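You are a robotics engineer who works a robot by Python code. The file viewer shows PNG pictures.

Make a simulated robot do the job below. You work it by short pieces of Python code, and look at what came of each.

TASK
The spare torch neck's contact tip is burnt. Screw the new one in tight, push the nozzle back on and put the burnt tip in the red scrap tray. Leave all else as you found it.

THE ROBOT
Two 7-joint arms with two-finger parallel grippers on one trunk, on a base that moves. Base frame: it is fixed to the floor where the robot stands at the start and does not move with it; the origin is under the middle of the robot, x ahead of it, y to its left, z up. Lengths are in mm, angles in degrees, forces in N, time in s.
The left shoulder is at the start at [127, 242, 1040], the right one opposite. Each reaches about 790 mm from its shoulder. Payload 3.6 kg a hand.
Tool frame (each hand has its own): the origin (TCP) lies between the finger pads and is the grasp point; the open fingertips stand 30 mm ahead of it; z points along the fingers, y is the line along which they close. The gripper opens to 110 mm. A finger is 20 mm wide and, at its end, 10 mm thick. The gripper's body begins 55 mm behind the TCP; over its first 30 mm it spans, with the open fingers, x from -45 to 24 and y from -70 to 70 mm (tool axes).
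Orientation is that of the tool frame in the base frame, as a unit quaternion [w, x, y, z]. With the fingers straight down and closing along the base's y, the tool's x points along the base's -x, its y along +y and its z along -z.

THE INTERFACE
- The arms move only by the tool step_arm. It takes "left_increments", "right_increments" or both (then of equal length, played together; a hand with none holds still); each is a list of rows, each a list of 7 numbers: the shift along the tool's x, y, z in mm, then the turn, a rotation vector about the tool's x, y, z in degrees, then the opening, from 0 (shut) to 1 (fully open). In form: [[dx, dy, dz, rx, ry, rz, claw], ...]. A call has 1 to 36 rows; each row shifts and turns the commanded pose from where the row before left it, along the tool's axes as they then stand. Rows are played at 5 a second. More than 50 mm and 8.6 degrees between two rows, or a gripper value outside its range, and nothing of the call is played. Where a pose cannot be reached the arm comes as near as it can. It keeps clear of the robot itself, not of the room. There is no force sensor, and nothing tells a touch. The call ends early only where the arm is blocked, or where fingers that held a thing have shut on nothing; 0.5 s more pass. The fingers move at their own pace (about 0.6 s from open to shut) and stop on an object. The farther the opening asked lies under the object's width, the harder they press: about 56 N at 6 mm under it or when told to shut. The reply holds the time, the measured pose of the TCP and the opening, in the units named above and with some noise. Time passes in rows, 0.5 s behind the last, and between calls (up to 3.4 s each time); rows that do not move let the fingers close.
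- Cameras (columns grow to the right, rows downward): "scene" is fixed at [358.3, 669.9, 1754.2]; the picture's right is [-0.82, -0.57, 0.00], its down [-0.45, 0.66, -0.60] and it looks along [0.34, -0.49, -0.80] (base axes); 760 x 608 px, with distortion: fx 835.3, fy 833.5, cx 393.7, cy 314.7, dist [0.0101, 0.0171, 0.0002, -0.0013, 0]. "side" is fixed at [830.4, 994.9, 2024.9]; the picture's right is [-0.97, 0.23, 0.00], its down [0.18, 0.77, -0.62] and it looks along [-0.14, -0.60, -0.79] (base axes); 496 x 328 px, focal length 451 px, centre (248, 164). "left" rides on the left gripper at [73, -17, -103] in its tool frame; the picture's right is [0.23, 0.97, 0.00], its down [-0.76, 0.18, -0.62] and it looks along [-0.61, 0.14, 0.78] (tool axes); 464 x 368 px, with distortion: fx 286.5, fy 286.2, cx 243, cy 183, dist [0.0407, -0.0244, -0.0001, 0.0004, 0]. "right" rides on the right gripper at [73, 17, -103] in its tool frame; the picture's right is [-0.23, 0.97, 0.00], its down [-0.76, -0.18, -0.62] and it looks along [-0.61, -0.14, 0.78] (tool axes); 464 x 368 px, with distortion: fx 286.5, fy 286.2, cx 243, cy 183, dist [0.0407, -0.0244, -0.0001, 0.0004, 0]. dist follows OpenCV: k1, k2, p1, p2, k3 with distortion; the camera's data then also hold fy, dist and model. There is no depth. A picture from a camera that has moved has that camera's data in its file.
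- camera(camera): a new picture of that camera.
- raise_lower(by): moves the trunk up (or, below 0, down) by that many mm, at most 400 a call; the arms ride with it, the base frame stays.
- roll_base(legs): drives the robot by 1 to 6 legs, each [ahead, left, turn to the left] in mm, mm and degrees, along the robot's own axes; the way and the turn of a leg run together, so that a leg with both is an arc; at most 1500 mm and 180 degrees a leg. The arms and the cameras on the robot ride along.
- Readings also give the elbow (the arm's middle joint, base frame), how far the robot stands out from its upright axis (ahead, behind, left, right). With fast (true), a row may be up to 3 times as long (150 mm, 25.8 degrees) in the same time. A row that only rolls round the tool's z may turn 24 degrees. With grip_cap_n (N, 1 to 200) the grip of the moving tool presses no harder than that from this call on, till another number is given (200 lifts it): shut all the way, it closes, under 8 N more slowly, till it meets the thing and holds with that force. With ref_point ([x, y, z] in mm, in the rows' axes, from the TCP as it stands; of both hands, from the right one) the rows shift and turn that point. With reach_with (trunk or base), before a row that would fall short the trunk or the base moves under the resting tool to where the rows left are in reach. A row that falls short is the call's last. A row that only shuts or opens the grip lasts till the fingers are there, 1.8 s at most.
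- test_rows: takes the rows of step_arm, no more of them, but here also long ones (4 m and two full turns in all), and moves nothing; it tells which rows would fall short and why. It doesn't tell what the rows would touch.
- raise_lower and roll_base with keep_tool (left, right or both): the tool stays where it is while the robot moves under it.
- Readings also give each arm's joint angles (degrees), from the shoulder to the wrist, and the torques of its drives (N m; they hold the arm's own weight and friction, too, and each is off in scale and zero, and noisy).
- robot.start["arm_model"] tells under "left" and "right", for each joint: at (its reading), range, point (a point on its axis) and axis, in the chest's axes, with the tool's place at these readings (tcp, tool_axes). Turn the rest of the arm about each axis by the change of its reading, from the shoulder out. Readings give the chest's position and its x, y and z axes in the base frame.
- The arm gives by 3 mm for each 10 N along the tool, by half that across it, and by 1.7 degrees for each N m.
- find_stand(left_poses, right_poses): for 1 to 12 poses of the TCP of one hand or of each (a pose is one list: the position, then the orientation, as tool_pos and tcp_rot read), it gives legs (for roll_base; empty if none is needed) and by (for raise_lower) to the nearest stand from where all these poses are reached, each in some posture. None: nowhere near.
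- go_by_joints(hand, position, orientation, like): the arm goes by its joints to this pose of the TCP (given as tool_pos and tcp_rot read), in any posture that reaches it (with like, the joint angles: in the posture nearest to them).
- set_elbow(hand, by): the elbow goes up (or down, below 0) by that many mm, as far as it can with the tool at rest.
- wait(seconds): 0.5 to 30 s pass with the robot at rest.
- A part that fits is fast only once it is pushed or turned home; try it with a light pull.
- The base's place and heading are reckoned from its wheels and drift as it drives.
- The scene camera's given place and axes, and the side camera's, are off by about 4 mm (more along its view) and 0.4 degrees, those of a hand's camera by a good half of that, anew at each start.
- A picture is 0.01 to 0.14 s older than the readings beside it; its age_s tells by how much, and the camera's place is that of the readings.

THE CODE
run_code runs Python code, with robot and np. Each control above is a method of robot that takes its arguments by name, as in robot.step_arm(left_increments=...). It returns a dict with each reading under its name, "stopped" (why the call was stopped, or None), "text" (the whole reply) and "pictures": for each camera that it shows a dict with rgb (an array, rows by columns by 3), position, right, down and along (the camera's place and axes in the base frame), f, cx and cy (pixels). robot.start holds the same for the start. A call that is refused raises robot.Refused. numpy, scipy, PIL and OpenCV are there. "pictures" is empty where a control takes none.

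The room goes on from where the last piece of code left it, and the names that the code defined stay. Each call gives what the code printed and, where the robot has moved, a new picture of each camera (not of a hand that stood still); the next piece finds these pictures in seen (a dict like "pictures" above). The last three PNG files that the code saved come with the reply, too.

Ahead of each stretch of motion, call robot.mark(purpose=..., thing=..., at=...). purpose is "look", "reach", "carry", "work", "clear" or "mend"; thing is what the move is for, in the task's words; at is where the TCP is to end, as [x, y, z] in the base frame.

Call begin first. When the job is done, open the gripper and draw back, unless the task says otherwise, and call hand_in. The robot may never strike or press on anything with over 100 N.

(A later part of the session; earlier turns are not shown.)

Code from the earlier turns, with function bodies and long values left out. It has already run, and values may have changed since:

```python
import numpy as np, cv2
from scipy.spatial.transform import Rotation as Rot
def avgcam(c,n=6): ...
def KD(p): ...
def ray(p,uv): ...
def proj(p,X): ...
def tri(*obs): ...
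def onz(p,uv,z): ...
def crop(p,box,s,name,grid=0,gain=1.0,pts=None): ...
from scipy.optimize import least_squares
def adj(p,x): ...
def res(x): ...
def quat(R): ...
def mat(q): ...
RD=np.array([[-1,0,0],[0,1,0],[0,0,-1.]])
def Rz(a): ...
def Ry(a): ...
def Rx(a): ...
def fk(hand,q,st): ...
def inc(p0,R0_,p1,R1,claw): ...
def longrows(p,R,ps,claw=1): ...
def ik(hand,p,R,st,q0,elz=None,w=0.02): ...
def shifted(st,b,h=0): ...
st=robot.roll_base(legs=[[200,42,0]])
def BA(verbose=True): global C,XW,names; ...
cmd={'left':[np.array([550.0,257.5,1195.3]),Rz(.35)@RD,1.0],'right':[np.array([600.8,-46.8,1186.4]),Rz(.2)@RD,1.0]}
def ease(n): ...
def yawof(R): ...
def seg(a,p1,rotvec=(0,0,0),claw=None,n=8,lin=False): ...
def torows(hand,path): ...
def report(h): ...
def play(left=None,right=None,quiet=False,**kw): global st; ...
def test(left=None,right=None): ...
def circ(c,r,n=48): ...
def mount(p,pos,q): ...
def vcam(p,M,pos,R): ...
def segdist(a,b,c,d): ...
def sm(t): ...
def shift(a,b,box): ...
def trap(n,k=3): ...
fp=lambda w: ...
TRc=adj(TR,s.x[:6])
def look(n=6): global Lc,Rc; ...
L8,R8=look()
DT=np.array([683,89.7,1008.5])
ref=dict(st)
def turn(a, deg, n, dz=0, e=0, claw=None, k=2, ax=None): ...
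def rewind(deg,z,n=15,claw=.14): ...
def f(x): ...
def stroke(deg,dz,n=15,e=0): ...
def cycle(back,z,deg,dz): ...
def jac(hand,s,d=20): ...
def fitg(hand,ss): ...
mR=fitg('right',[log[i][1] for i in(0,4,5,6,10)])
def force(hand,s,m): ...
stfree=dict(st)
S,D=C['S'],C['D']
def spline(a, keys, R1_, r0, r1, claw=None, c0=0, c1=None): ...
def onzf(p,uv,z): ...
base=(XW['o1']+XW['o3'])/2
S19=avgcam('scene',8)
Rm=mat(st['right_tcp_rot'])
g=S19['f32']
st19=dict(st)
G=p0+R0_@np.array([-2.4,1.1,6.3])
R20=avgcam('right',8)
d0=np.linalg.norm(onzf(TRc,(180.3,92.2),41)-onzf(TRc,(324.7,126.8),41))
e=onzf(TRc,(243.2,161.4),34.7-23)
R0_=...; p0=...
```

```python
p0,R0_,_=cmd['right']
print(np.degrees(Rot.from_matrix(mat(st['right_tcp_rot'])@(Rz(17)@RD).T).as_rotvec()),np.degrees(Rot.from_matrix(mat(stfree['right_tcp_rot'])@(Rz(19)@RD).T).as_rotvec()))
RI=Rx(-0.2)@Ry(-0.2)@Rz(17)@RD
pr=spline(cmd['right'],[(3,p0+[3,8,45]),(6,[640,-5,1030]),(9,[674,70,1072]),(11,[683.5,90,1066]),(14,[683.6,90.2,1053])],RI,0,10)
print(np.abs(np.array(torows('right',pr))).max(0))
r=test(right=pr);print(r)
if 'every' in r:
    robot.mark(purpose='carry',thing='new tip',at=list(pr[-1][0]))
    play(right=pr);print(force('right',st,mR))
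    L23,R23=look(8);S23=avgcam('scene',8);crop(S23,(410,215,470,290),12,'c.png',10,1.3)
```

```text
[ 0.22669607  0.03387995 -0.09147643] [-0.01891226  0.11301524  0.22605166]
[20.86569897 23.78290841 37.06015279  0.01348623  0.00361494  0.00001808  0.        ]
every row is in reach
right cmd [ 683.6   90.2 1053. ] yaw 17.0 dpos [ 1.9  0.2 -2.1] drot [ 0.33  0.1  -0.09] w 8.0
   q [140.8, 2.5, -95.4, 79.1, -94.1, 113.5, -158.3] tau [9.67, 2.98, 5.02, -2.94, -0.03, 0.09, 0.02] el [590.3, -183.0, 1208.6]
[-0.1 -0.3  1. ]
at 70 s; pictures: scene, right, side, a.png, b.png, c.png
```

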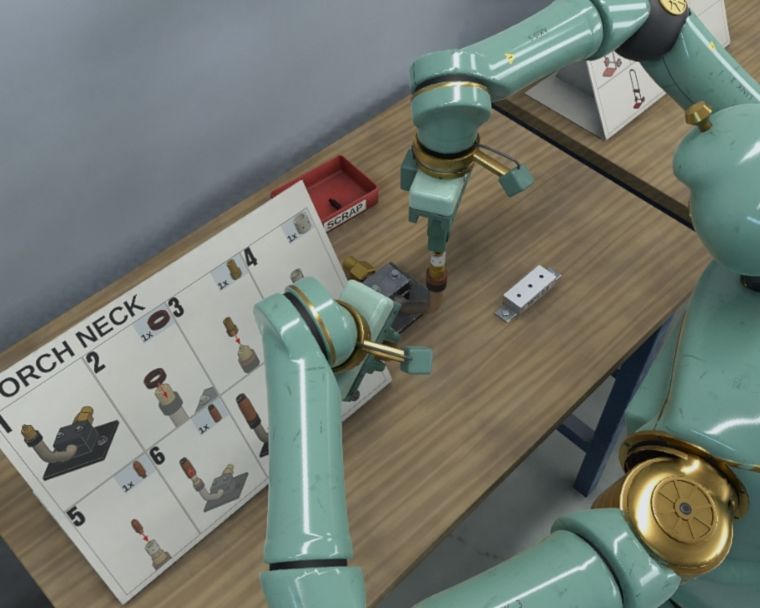

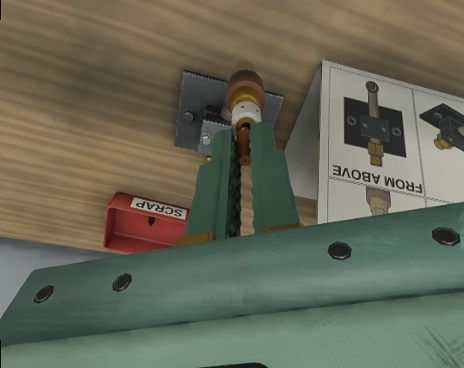

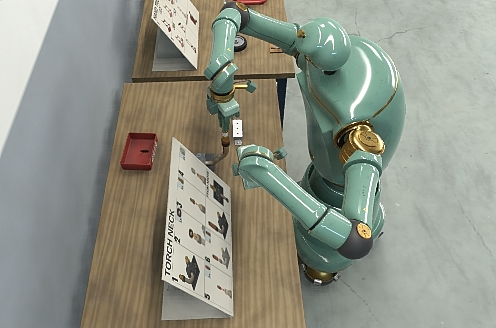

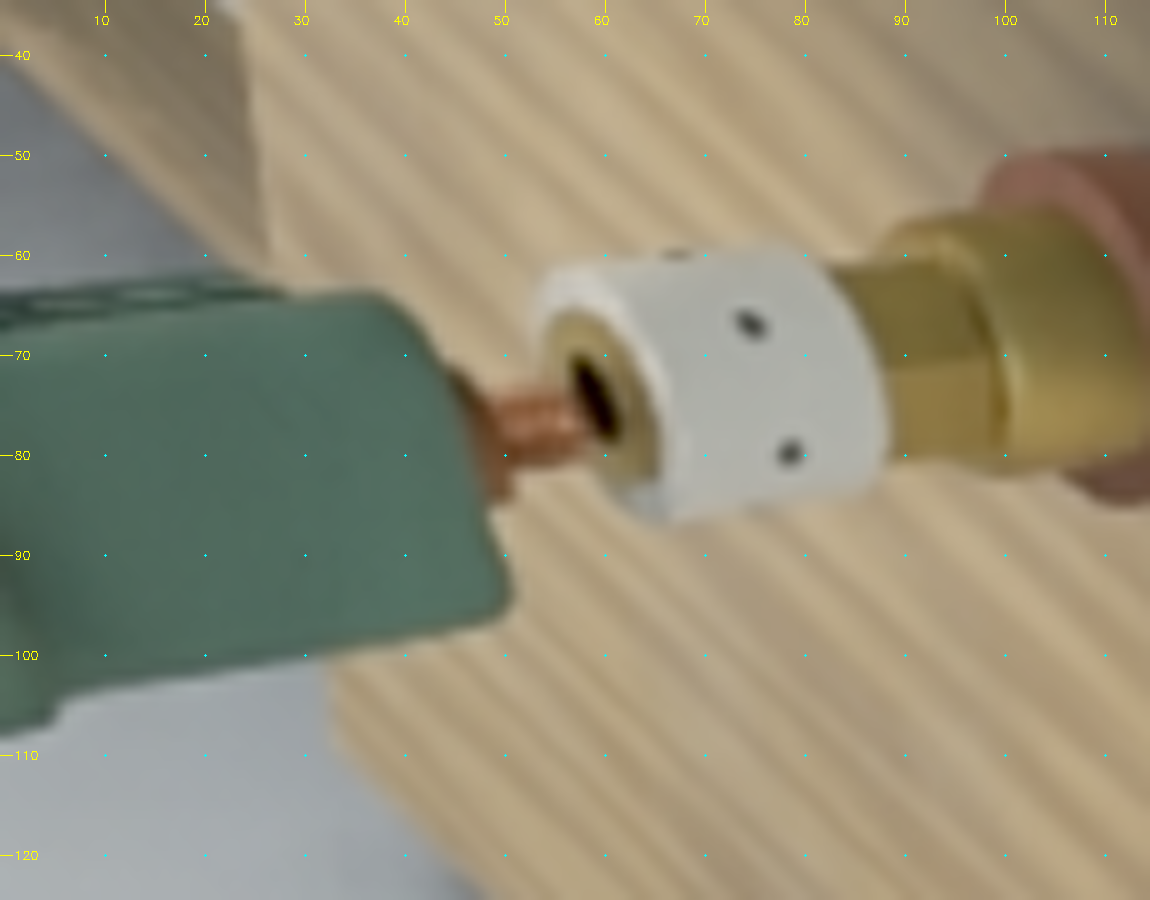

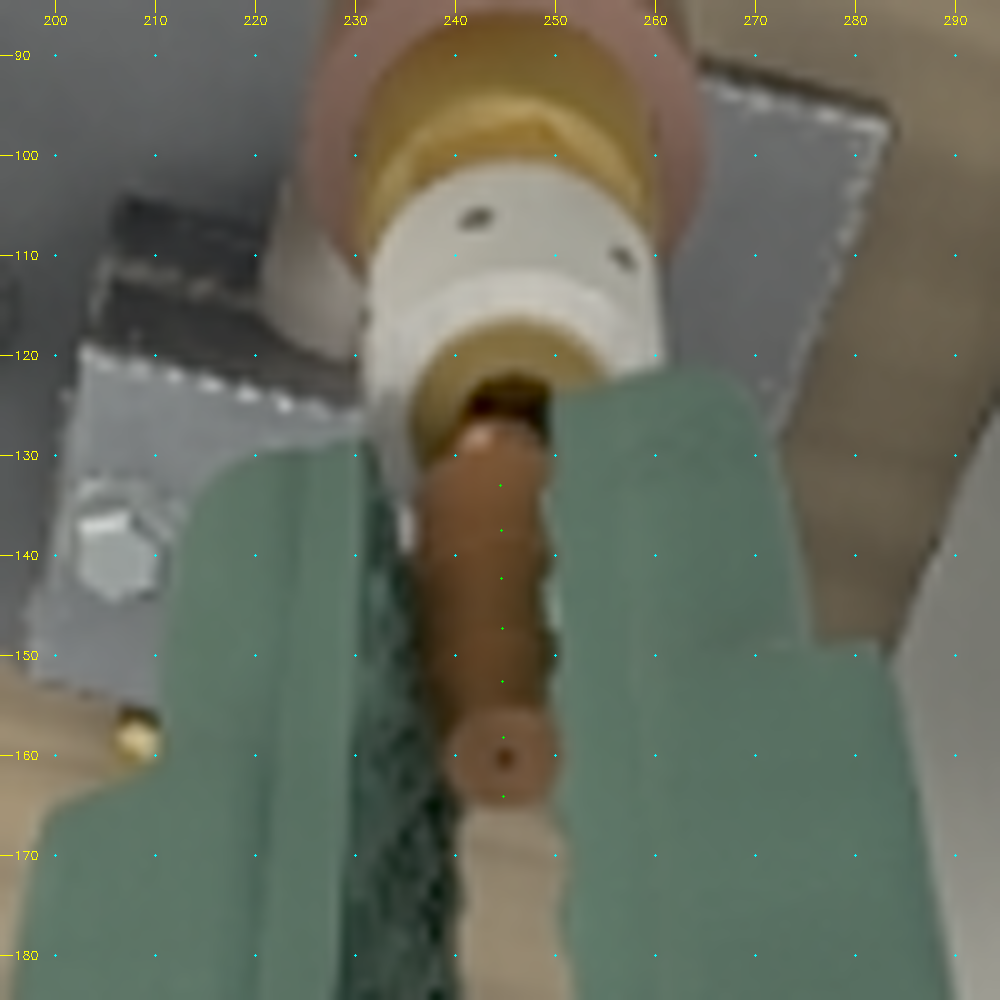

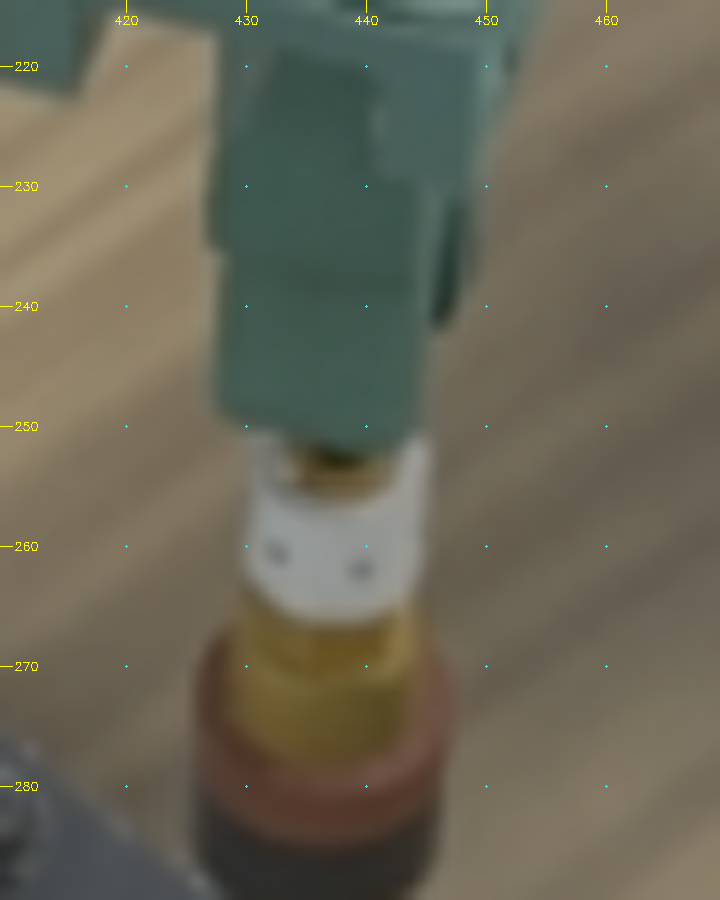

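```python
def rel(Lh,Ls,Rh,Rs,zs=42):
    Rm=mat(st['right_tcp_rot'])
    s_t=onzf(TRc,Rs,zs)
    def f(d): # world vector stud -> hole
        return list(proj(L8,DT)[0]-proj(L8,DT-d)[0]-(np.array(Lh)-Ls))+list(proj(TRc,s_t+Rm.T@d)[0]-Rh)
    s=least_squares(f,[0,0,-3]);return s.x.round(2),s.fun.round(2),s_t.round(2)
print(rel((59.2,74.3),(55.3,76.8),(246,126.4),(244.5,131)))
crop(L23,(35,58,80,92),24,'a.png',5,1.3)
crop(R23,(225,105,265,145),24,'b.png',5,1.5)
```

```text
(array([-1.62,  0.72, -2.51]), array([-0.05,  0.15, -0.02, -0.12]), array([ 0.21,  0.04, 42.  ]))
at 70 s; pictures: a.png, b.png
```

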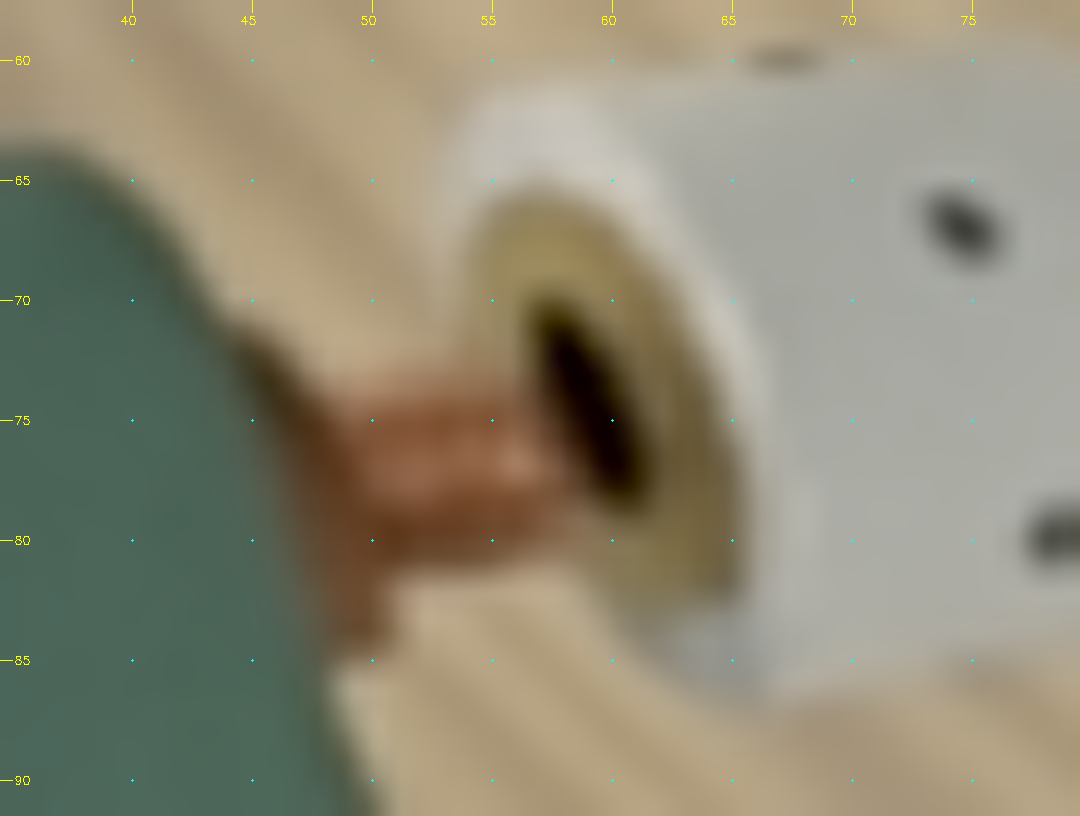

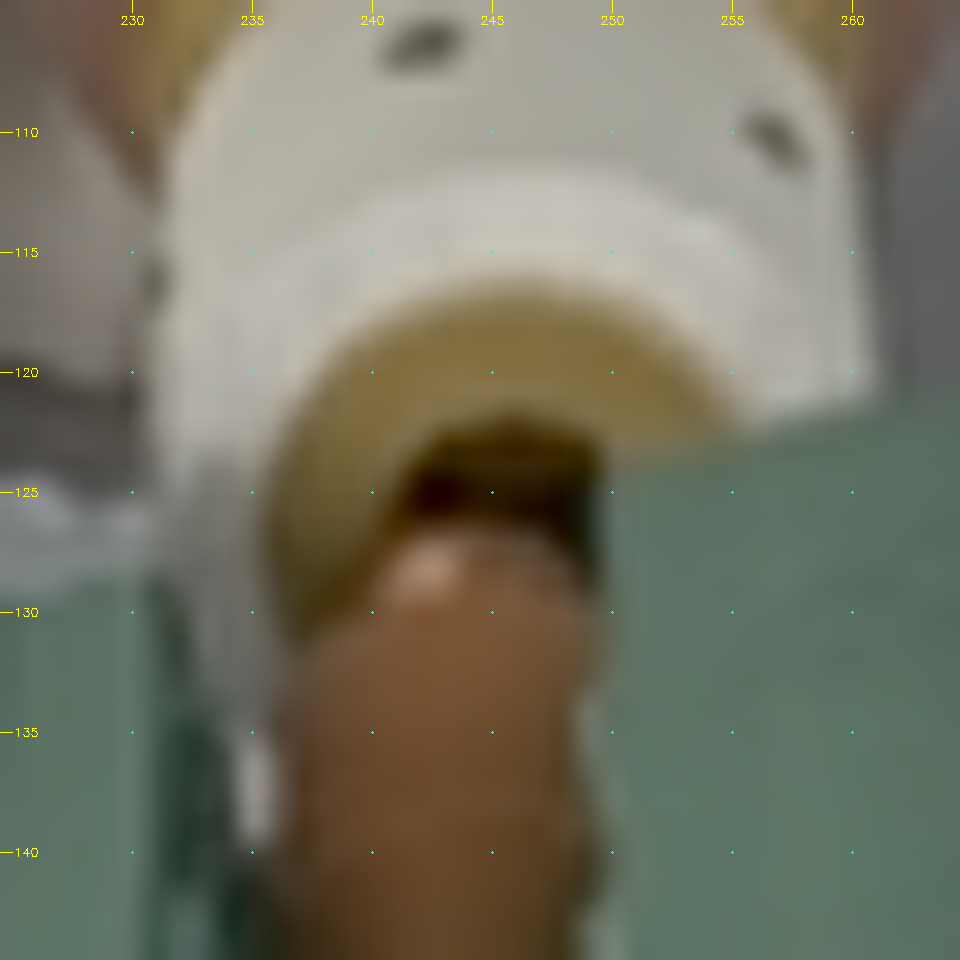

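```python
p1=cmd['right'][0]+[-1.3,0.6,-1.4]
robot.mark(purpose='carry',thing='new tip',at=list(p1))
play(right=seg(cmd['right'],p1,n=2));print(force('right',st,mR))
L24,R24=look(8)
crop(L24,(35,58,80,92),24,'a.png',5,1.3)
crop(R24,(225,105,265,170),16,'b.png',5,1.5)
```

```text
right cmd [ 682.3   90.8 1051.6] yaw 17.0 dpos [ 0.7 -0.9 -1.6] drot [ 0.33  0.1  -0.09] w 8.1
   q [140.8, 2.7, -95.2, 79.6, -94.1, 113.4, -157.9] tau [9.14, 2.9, 5.2, -2.84, -0.06, -0.07, 0.07] el [588.6, -183.5, 1208.9]
[0.3 0.5 0.3]
at 71 s; pictures: scene, side, a.png, b.png
```

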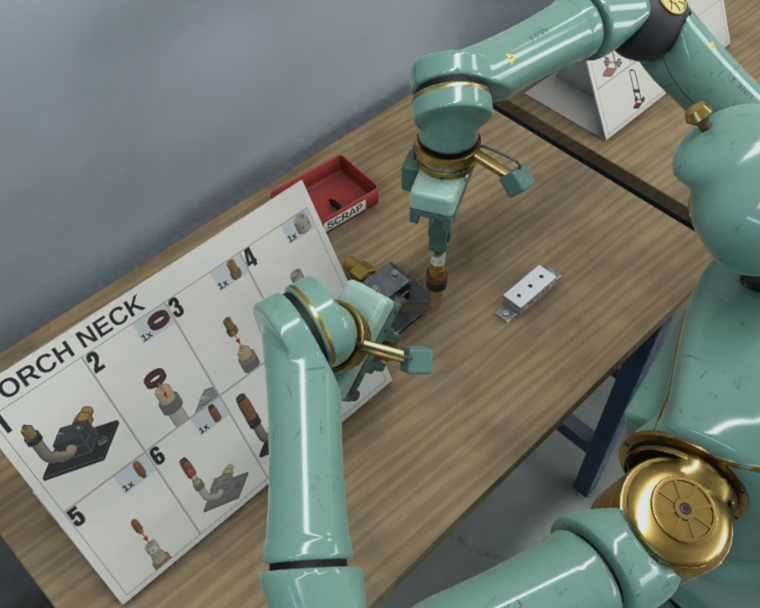

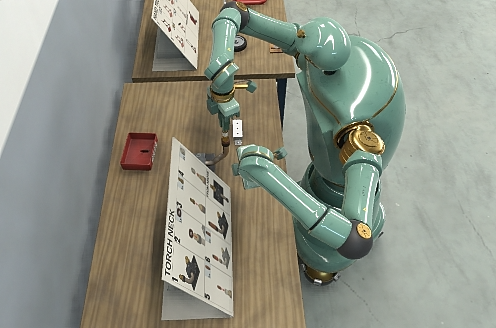

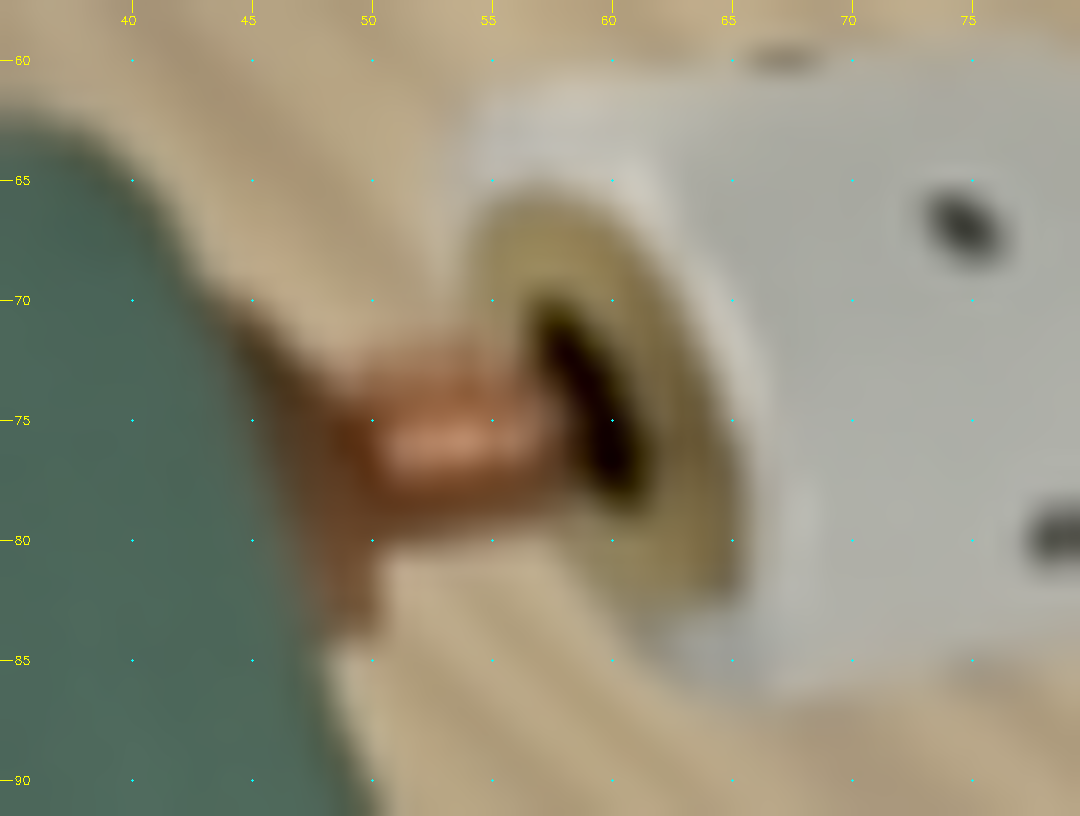

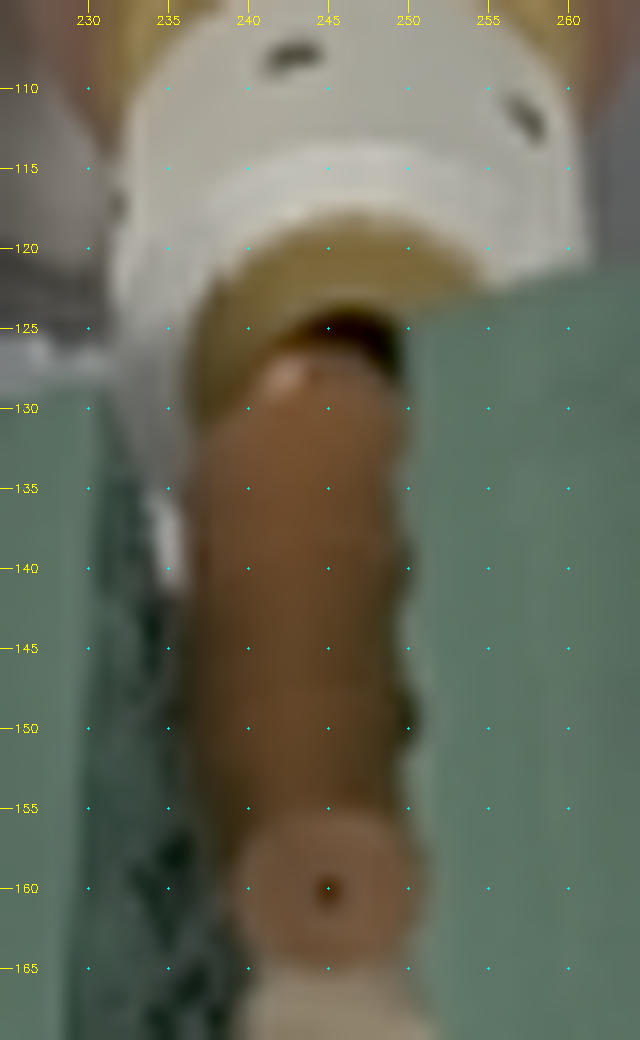

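```python
a=shift(R23,R24,(226,88,264,119));b=shift(L23,L24,(5,55,48,110));c=shift(L23,L24,(68,45,150,95));print(a,b,c)
print(rel(np.array((59.2,74.3))+c[0],np.array((55.3,76.8))+b[0],np.array((246,126.4))+a[0],(244.5,131)))
```

```text
(array([0.77, 1.58], dtype=float32), 0.994) (array([-0.61, -1.24], dtype=float32), 0.991) (array([ 0.03, -0.01], dtype=float32), 1.0)
(array([-0.79,  1.2 , -2.49]), array([-0.12,  0.34, -0.03, -0.28]), array([ 0.21,  0.04, 42.  ]))
at 71 s; pictures: none, as the robot has not moved
```

```python
def meas():
    global Lc,Rc
    look(8)
    crop(Lc,(35,58,80,92),24,'a.png',5,1.3)
    crop(Rc,(225,105,265,170),16,'b.png',5,1.5)
    a=shift(R23,Rc,(226,88,264,116));b=shift(L23,Lc,(5,55,48,110));c=shift(L23,Lc,(68,45,150,95));print(a,b,c)
    r=rel(np.array((59.2,74.3))+c[0],np.array((55.3,76.8))+b[0],np.array((246,126.4))+a[0],(244.5,131));print(r);return r[0]
p1=cmd['right'][0]+[-0.6,1.1,-1.3]
robot.mark(purpose='carry',thing='new tip',at=list(p1))
play(right=seg(cmd['right'],p1,n=2));print(force('right',st,mR))
d=meas()
```

```text
right cmd [ 681.7   91.9 1050.3] yaw 17.0 dpos [-0.3 -1.1 -1.4] drot [ 0.22  0.09 -0.09] w 8.1
   q [140.7, 2.6, -95.1, 79.7, -94.1, 113.3, -157.5] tau [9.02, 2.19, 5.38, -2.79, -0.06, -0.13, 0.13] el [588.5, -184.2, 1212.3]
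[ 0.2  1.7 -0.2]
(array([-1.33,  4.81], dtype=float32), 0.983) (array([ 2.04, -3.69], dtype=float32), 0.989) (array([0.08, 0.04], dtype=float32), 0.999)
(array([ 0.85,  0.15, -1.15]), array([ 0.06, -0.18,  0.02,  0.15]), array([ 0.21,  0.04, 42.  ]))
at 71 s; pictures: scene, side, a.png, b.png
```

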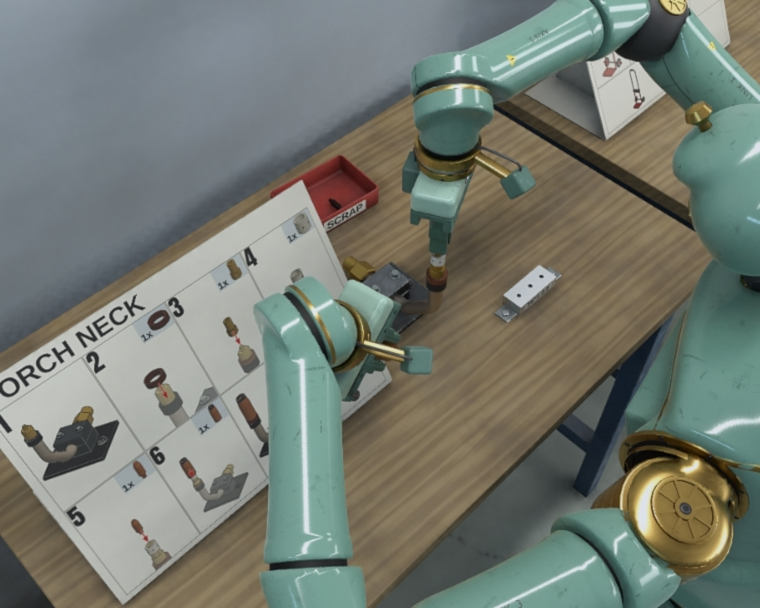

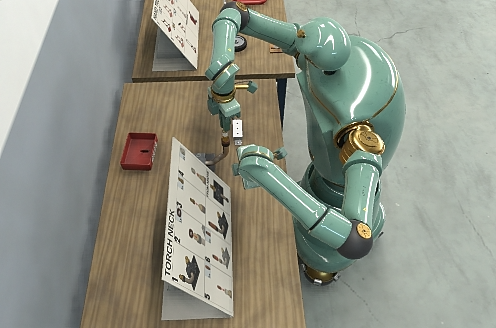

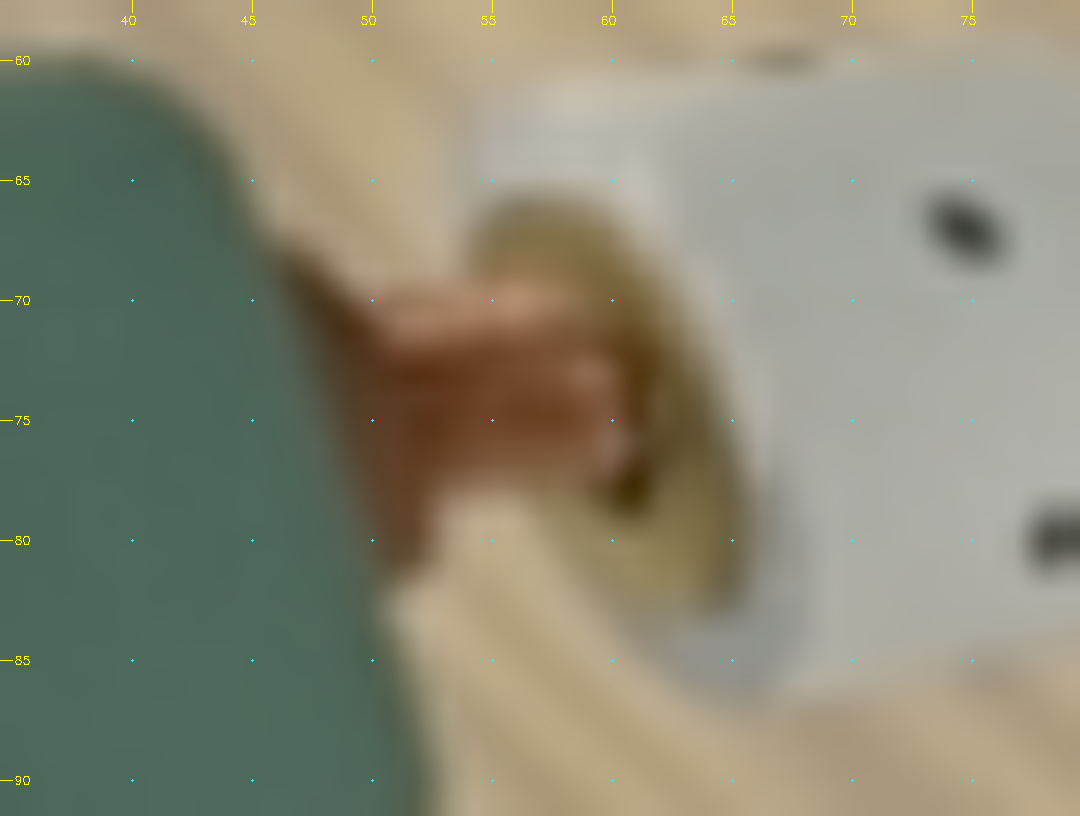

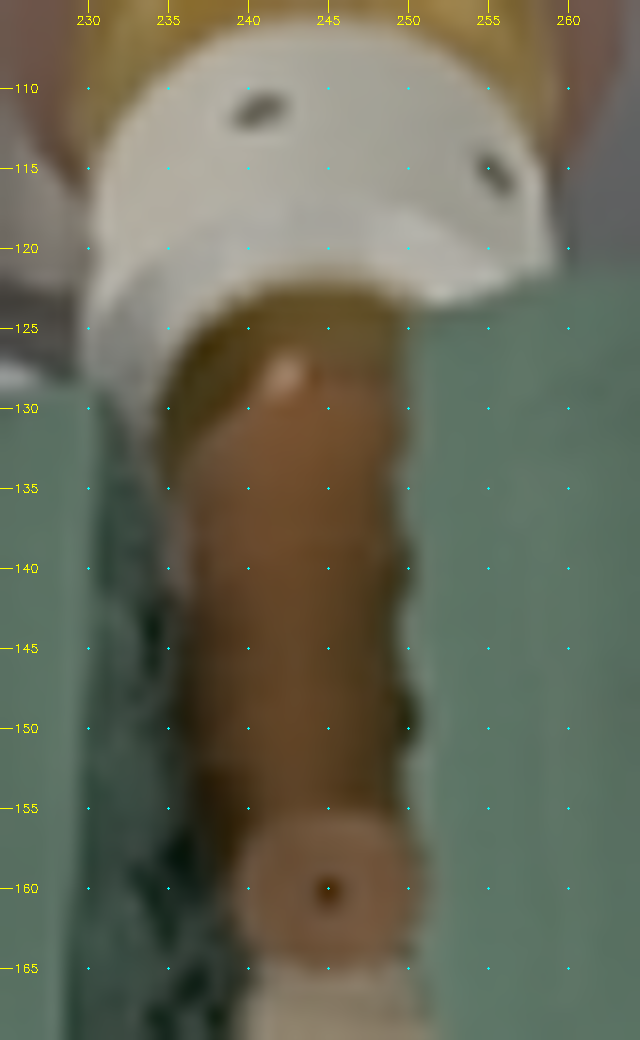

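```python
p1=cmd['right'][0]+[0.8,0.1,-3.6]
robot.mark(purpose='carry',thing='new tip',at=list(p1))
play(right=[[cmd['right'][0]+[0.8,0.1,-0.8],cmd['right'][1],0.],[p1+[0,0,1.2],cmd['right'][1],0.],[p1,cmd['right'][1],0.]]);print(force('right',st,mR))
d=meas()
```

```text
right cmd [ 682.5   92.  1046.7] yaw 17.0 dpos [ 0.6 -0.4 -0.3] drot [ 0.23 -0.03 -0.09] w 8.1
   q [140.4, 2.6, -95.3, 79.9, -94.3, 112.9, -157.2] tau [8.74, 1.23, 5.14, -1.92, 0.65, 0.35, 0.11] el [587.2, -180.1, 1210.1]
[-3.   1.3 -1.5]
(array([-1.  ,  5.34], dtype=float32), 0.947) (array([ 6.31, -3.16], dtype=float32), 0.967) (array([ 0.16, -0.04], dtype=float32), 0.997)
(array([-0.19,  0.26,  1.58]), array([ 0.16, -0.44,  0.04,  0.35]), array([ 0.21,  0.04, 42.  ]))
at 72 s; pictures: scene, side, a.png, b.png
```

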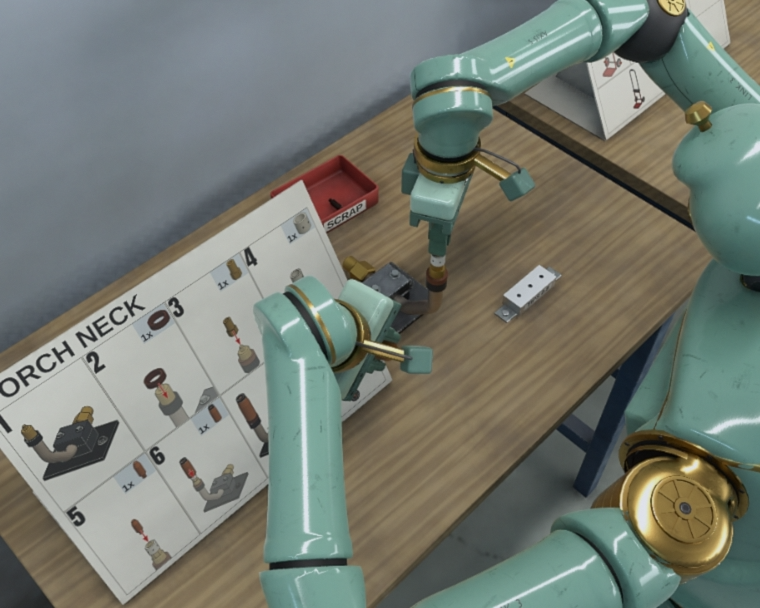

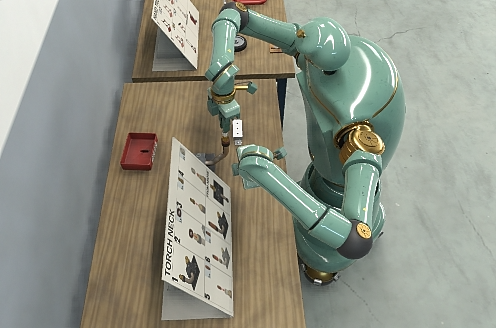

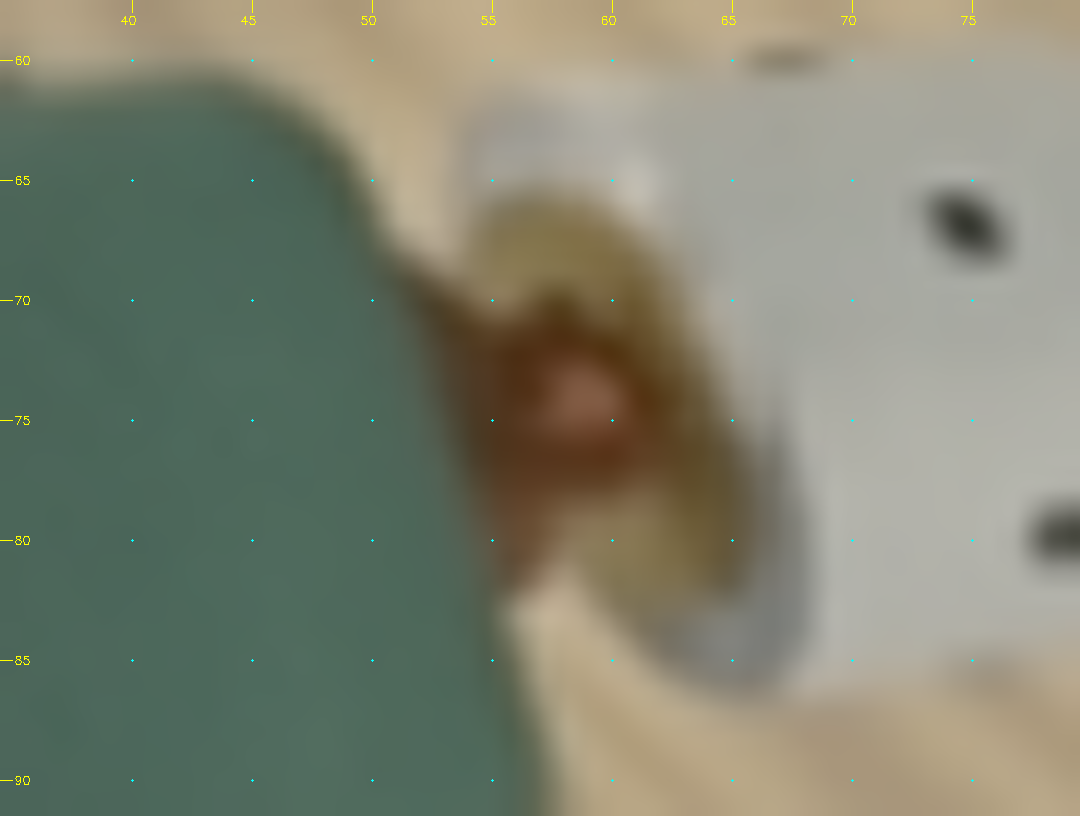

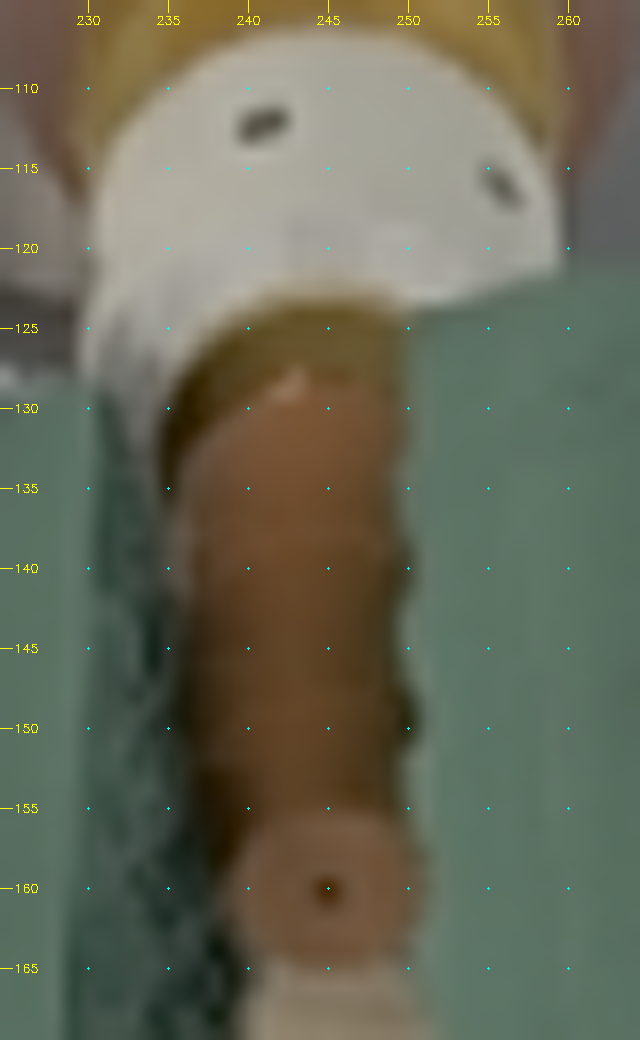

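```python
Rin0,Lin0=Rc,Lc
AX=np.array([683.0,91.7])
p0,R0_,_=cmd['right']
a=[np.r_[AX,p0[2]-1.2],R0_,0.0]
pr=[a]+turn(a,-322,18,-1.0,0.1,k=3)
r=test(right=pr);print(r)
if 'every' in r:
    robot.mark(purpose='work',thing='new tip',at=list(pr[-1][0]))
    play(right=pr,fast=True);tin=322
    L26,R26=look()
    print(np.round(fk('right',st['right_joint angles'],ref)[0],1),force('right',st,mR))
```

```text
every row is in reach
right cmd [ 683.06   91.78 1044.5 ] yaw 55.0 dpos [ 0.6  0.4 -1. ] drot [ 0.31 -0.    0.03] w 8.1
   q [129.4, 2.2, -80.5, 79.9, -116.8, 129.7, 160.2] tau [7.93, 0.34, 4.22, -0.65, 0.46, 0.31, 0.1] el [616.9, -182.3, 1162.6]
[ 683.3   91.9 1045.3] [-2.3  0.9 -4.8]
at 76 s; pictures: scene, right, side, a.png, b.png
```

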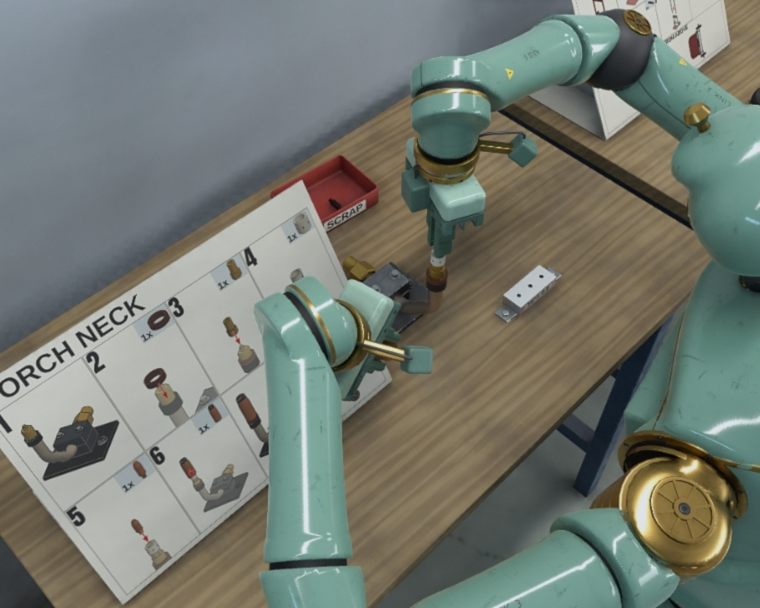

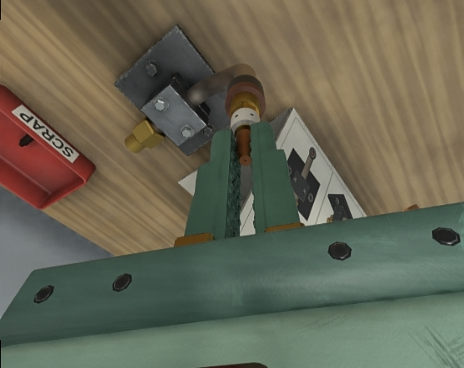

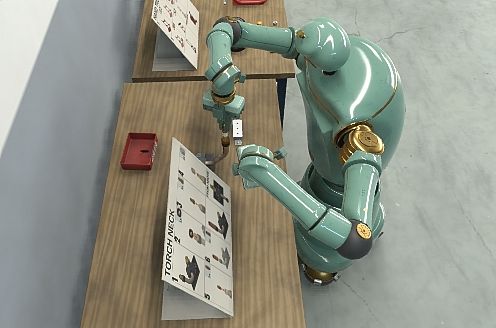

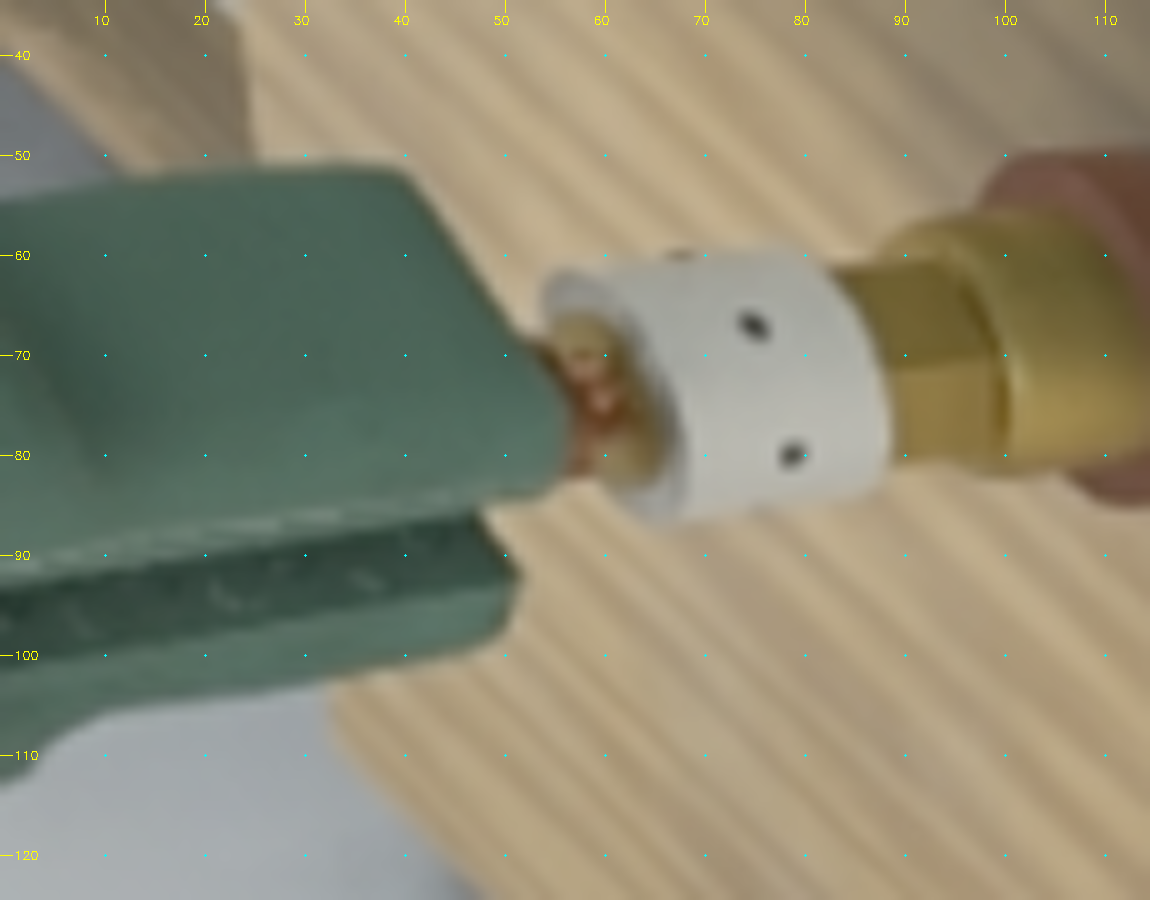

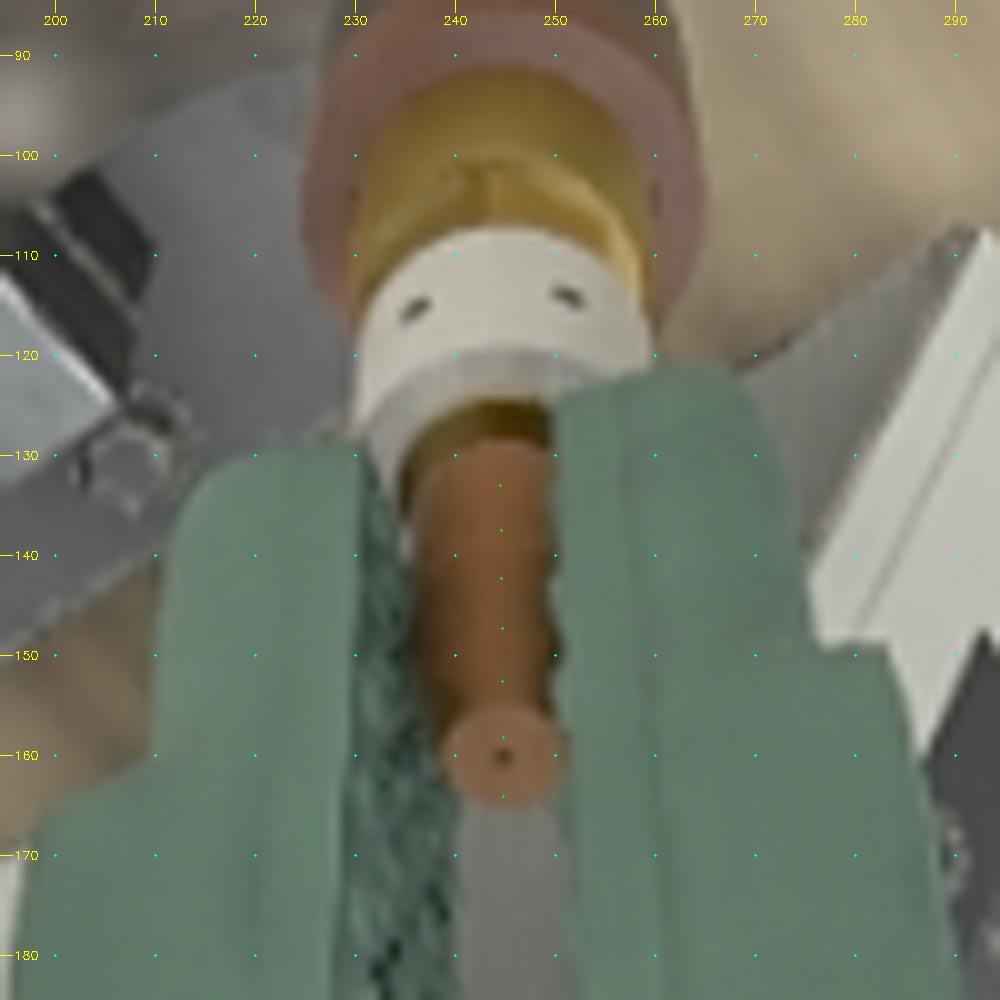

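```python
p1=cmd['right'][0]+[0,0,4]
robot.mark(purpose='work',thing='new tip',at=list(p1))
play(right=seg(cmd['right'],p1,n=2));print(force('right',st,mR))
L27,R27=look()
print(shift(R26,R27,(226,88,264,116)),shift(L26,L27,(5,45,48,115)),shift(L26,L27,(68,45,150,95)))
```

```text
right cmd [ 683.06   91.78 1048.5 ] yaw 55.0 dpos [ 0.6  0.5 -4.9] drot [ 0.1   0.15 -0.13] w 8.1
   q [129.6, 2.1, -80.6, 79.9, -116.8, 129.9, 160.2] tau [10.93, 1.23, 6.67, -2.1, 0.3, 0.2, 0.04] el [613.5, -181.8, 1160.2]
[-1.5  1.2  3.9]
(array([-0.09,  0.02], dtype=float32), 0.997) (array([-0.44, -0.27], dtype=float32), 0.98) (array([-0.34, -0.22], dtype=float32), 0.986)
at 77 s; pictures: scene, side, a.png, b.png
```

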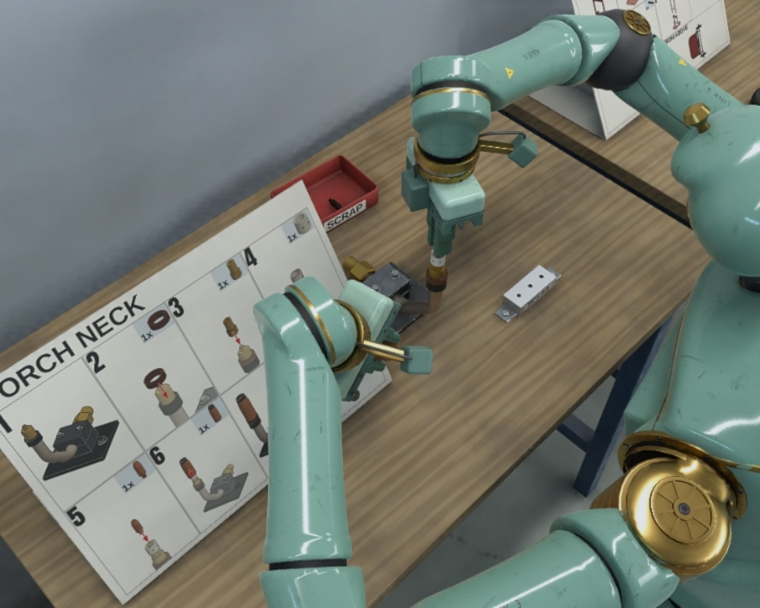

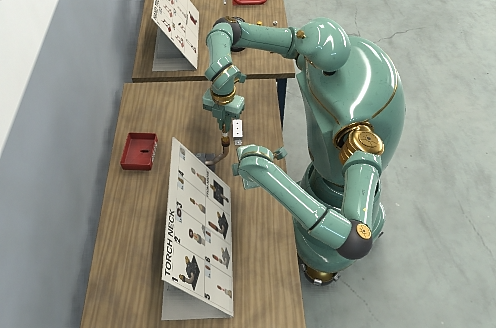

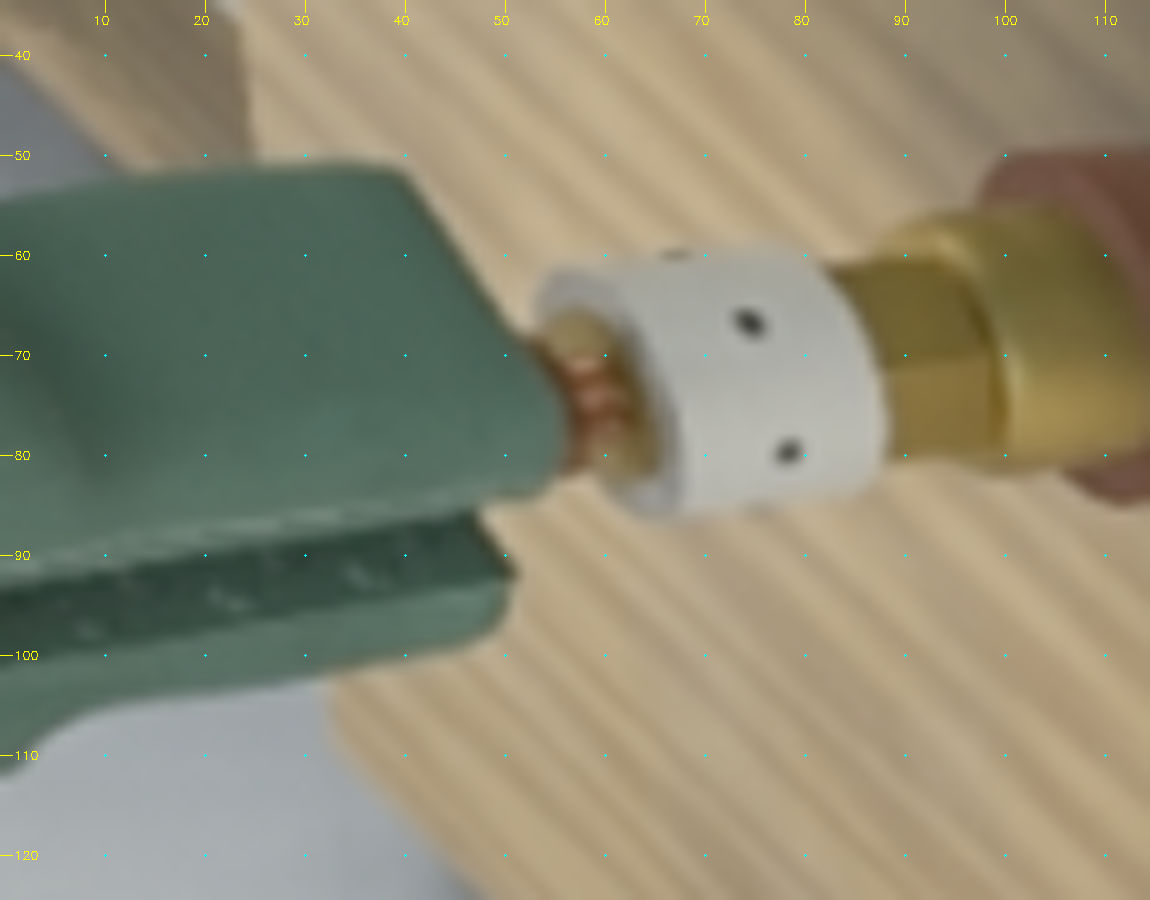

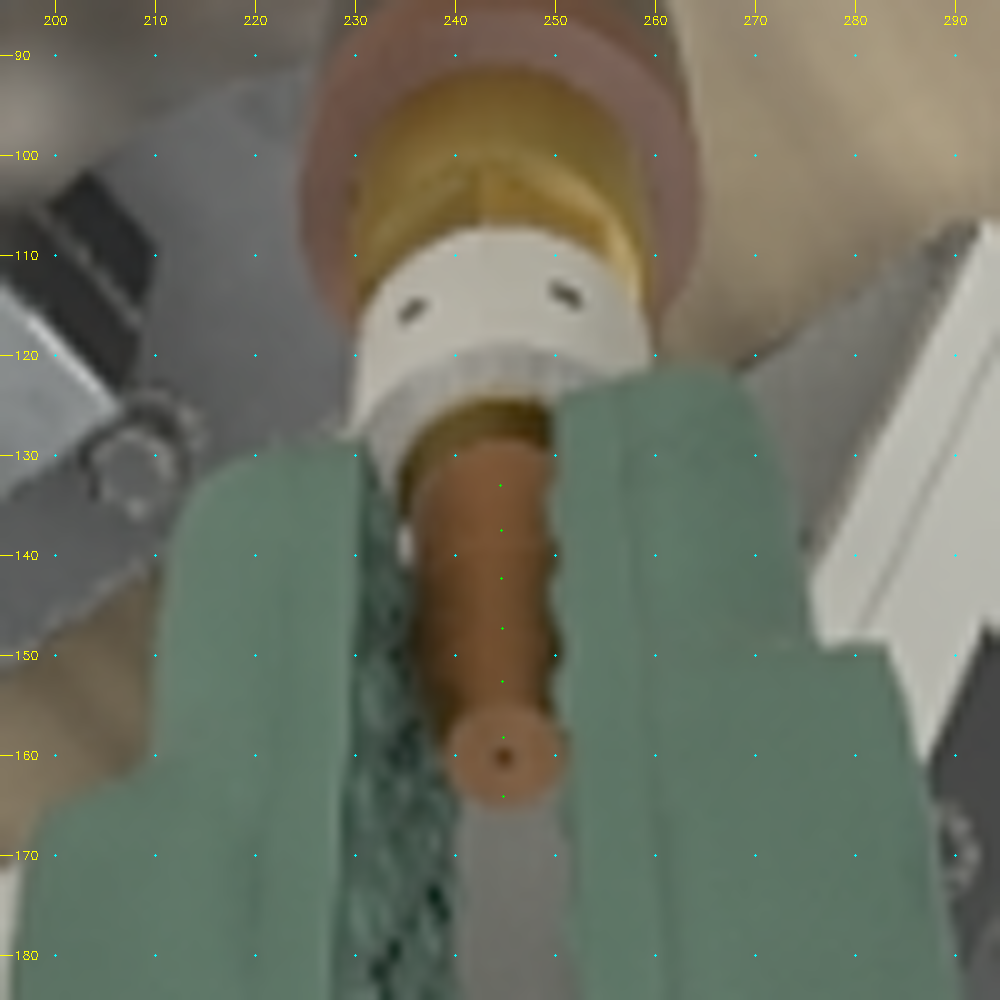

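```python
AX=np.array([683.3,91.5])
pr=cycle(322,1044.5,-322,-1.3)
r=test(right=pr);print(r)
if 'every' in r:
    robot.mark(purpose='work',thing='new tip',at=list(pr[-1][0]))
    play(right=pr,fast=True);tin+=322
    L28,R28=look()
    print(np.round(fk('right',st['right_joint angles'],ref)[0],1),force('right',st,mR))
```

```text
every row is in reach
right cmd [ 683.3   91.5 1043.2] yaw 55.0 dpos [ 0.2 -0.6 -1.9] drot [ 0.05 -0.01  0.03] w 8.1
   q [129.0, 2.1, -80.4, 80.1, -117.3, 129.8, 160.4] tau [9.15, 0.66, 5.4, -1.02, 0.48, 0.18, 0.03] el [618.7, -179.4, 1155.5]
[ 683.2   92.4 1042.8] [-2.2  1.5 -1.2]
at 84 s; pictures: scene, right, side, a.png, b.png
```

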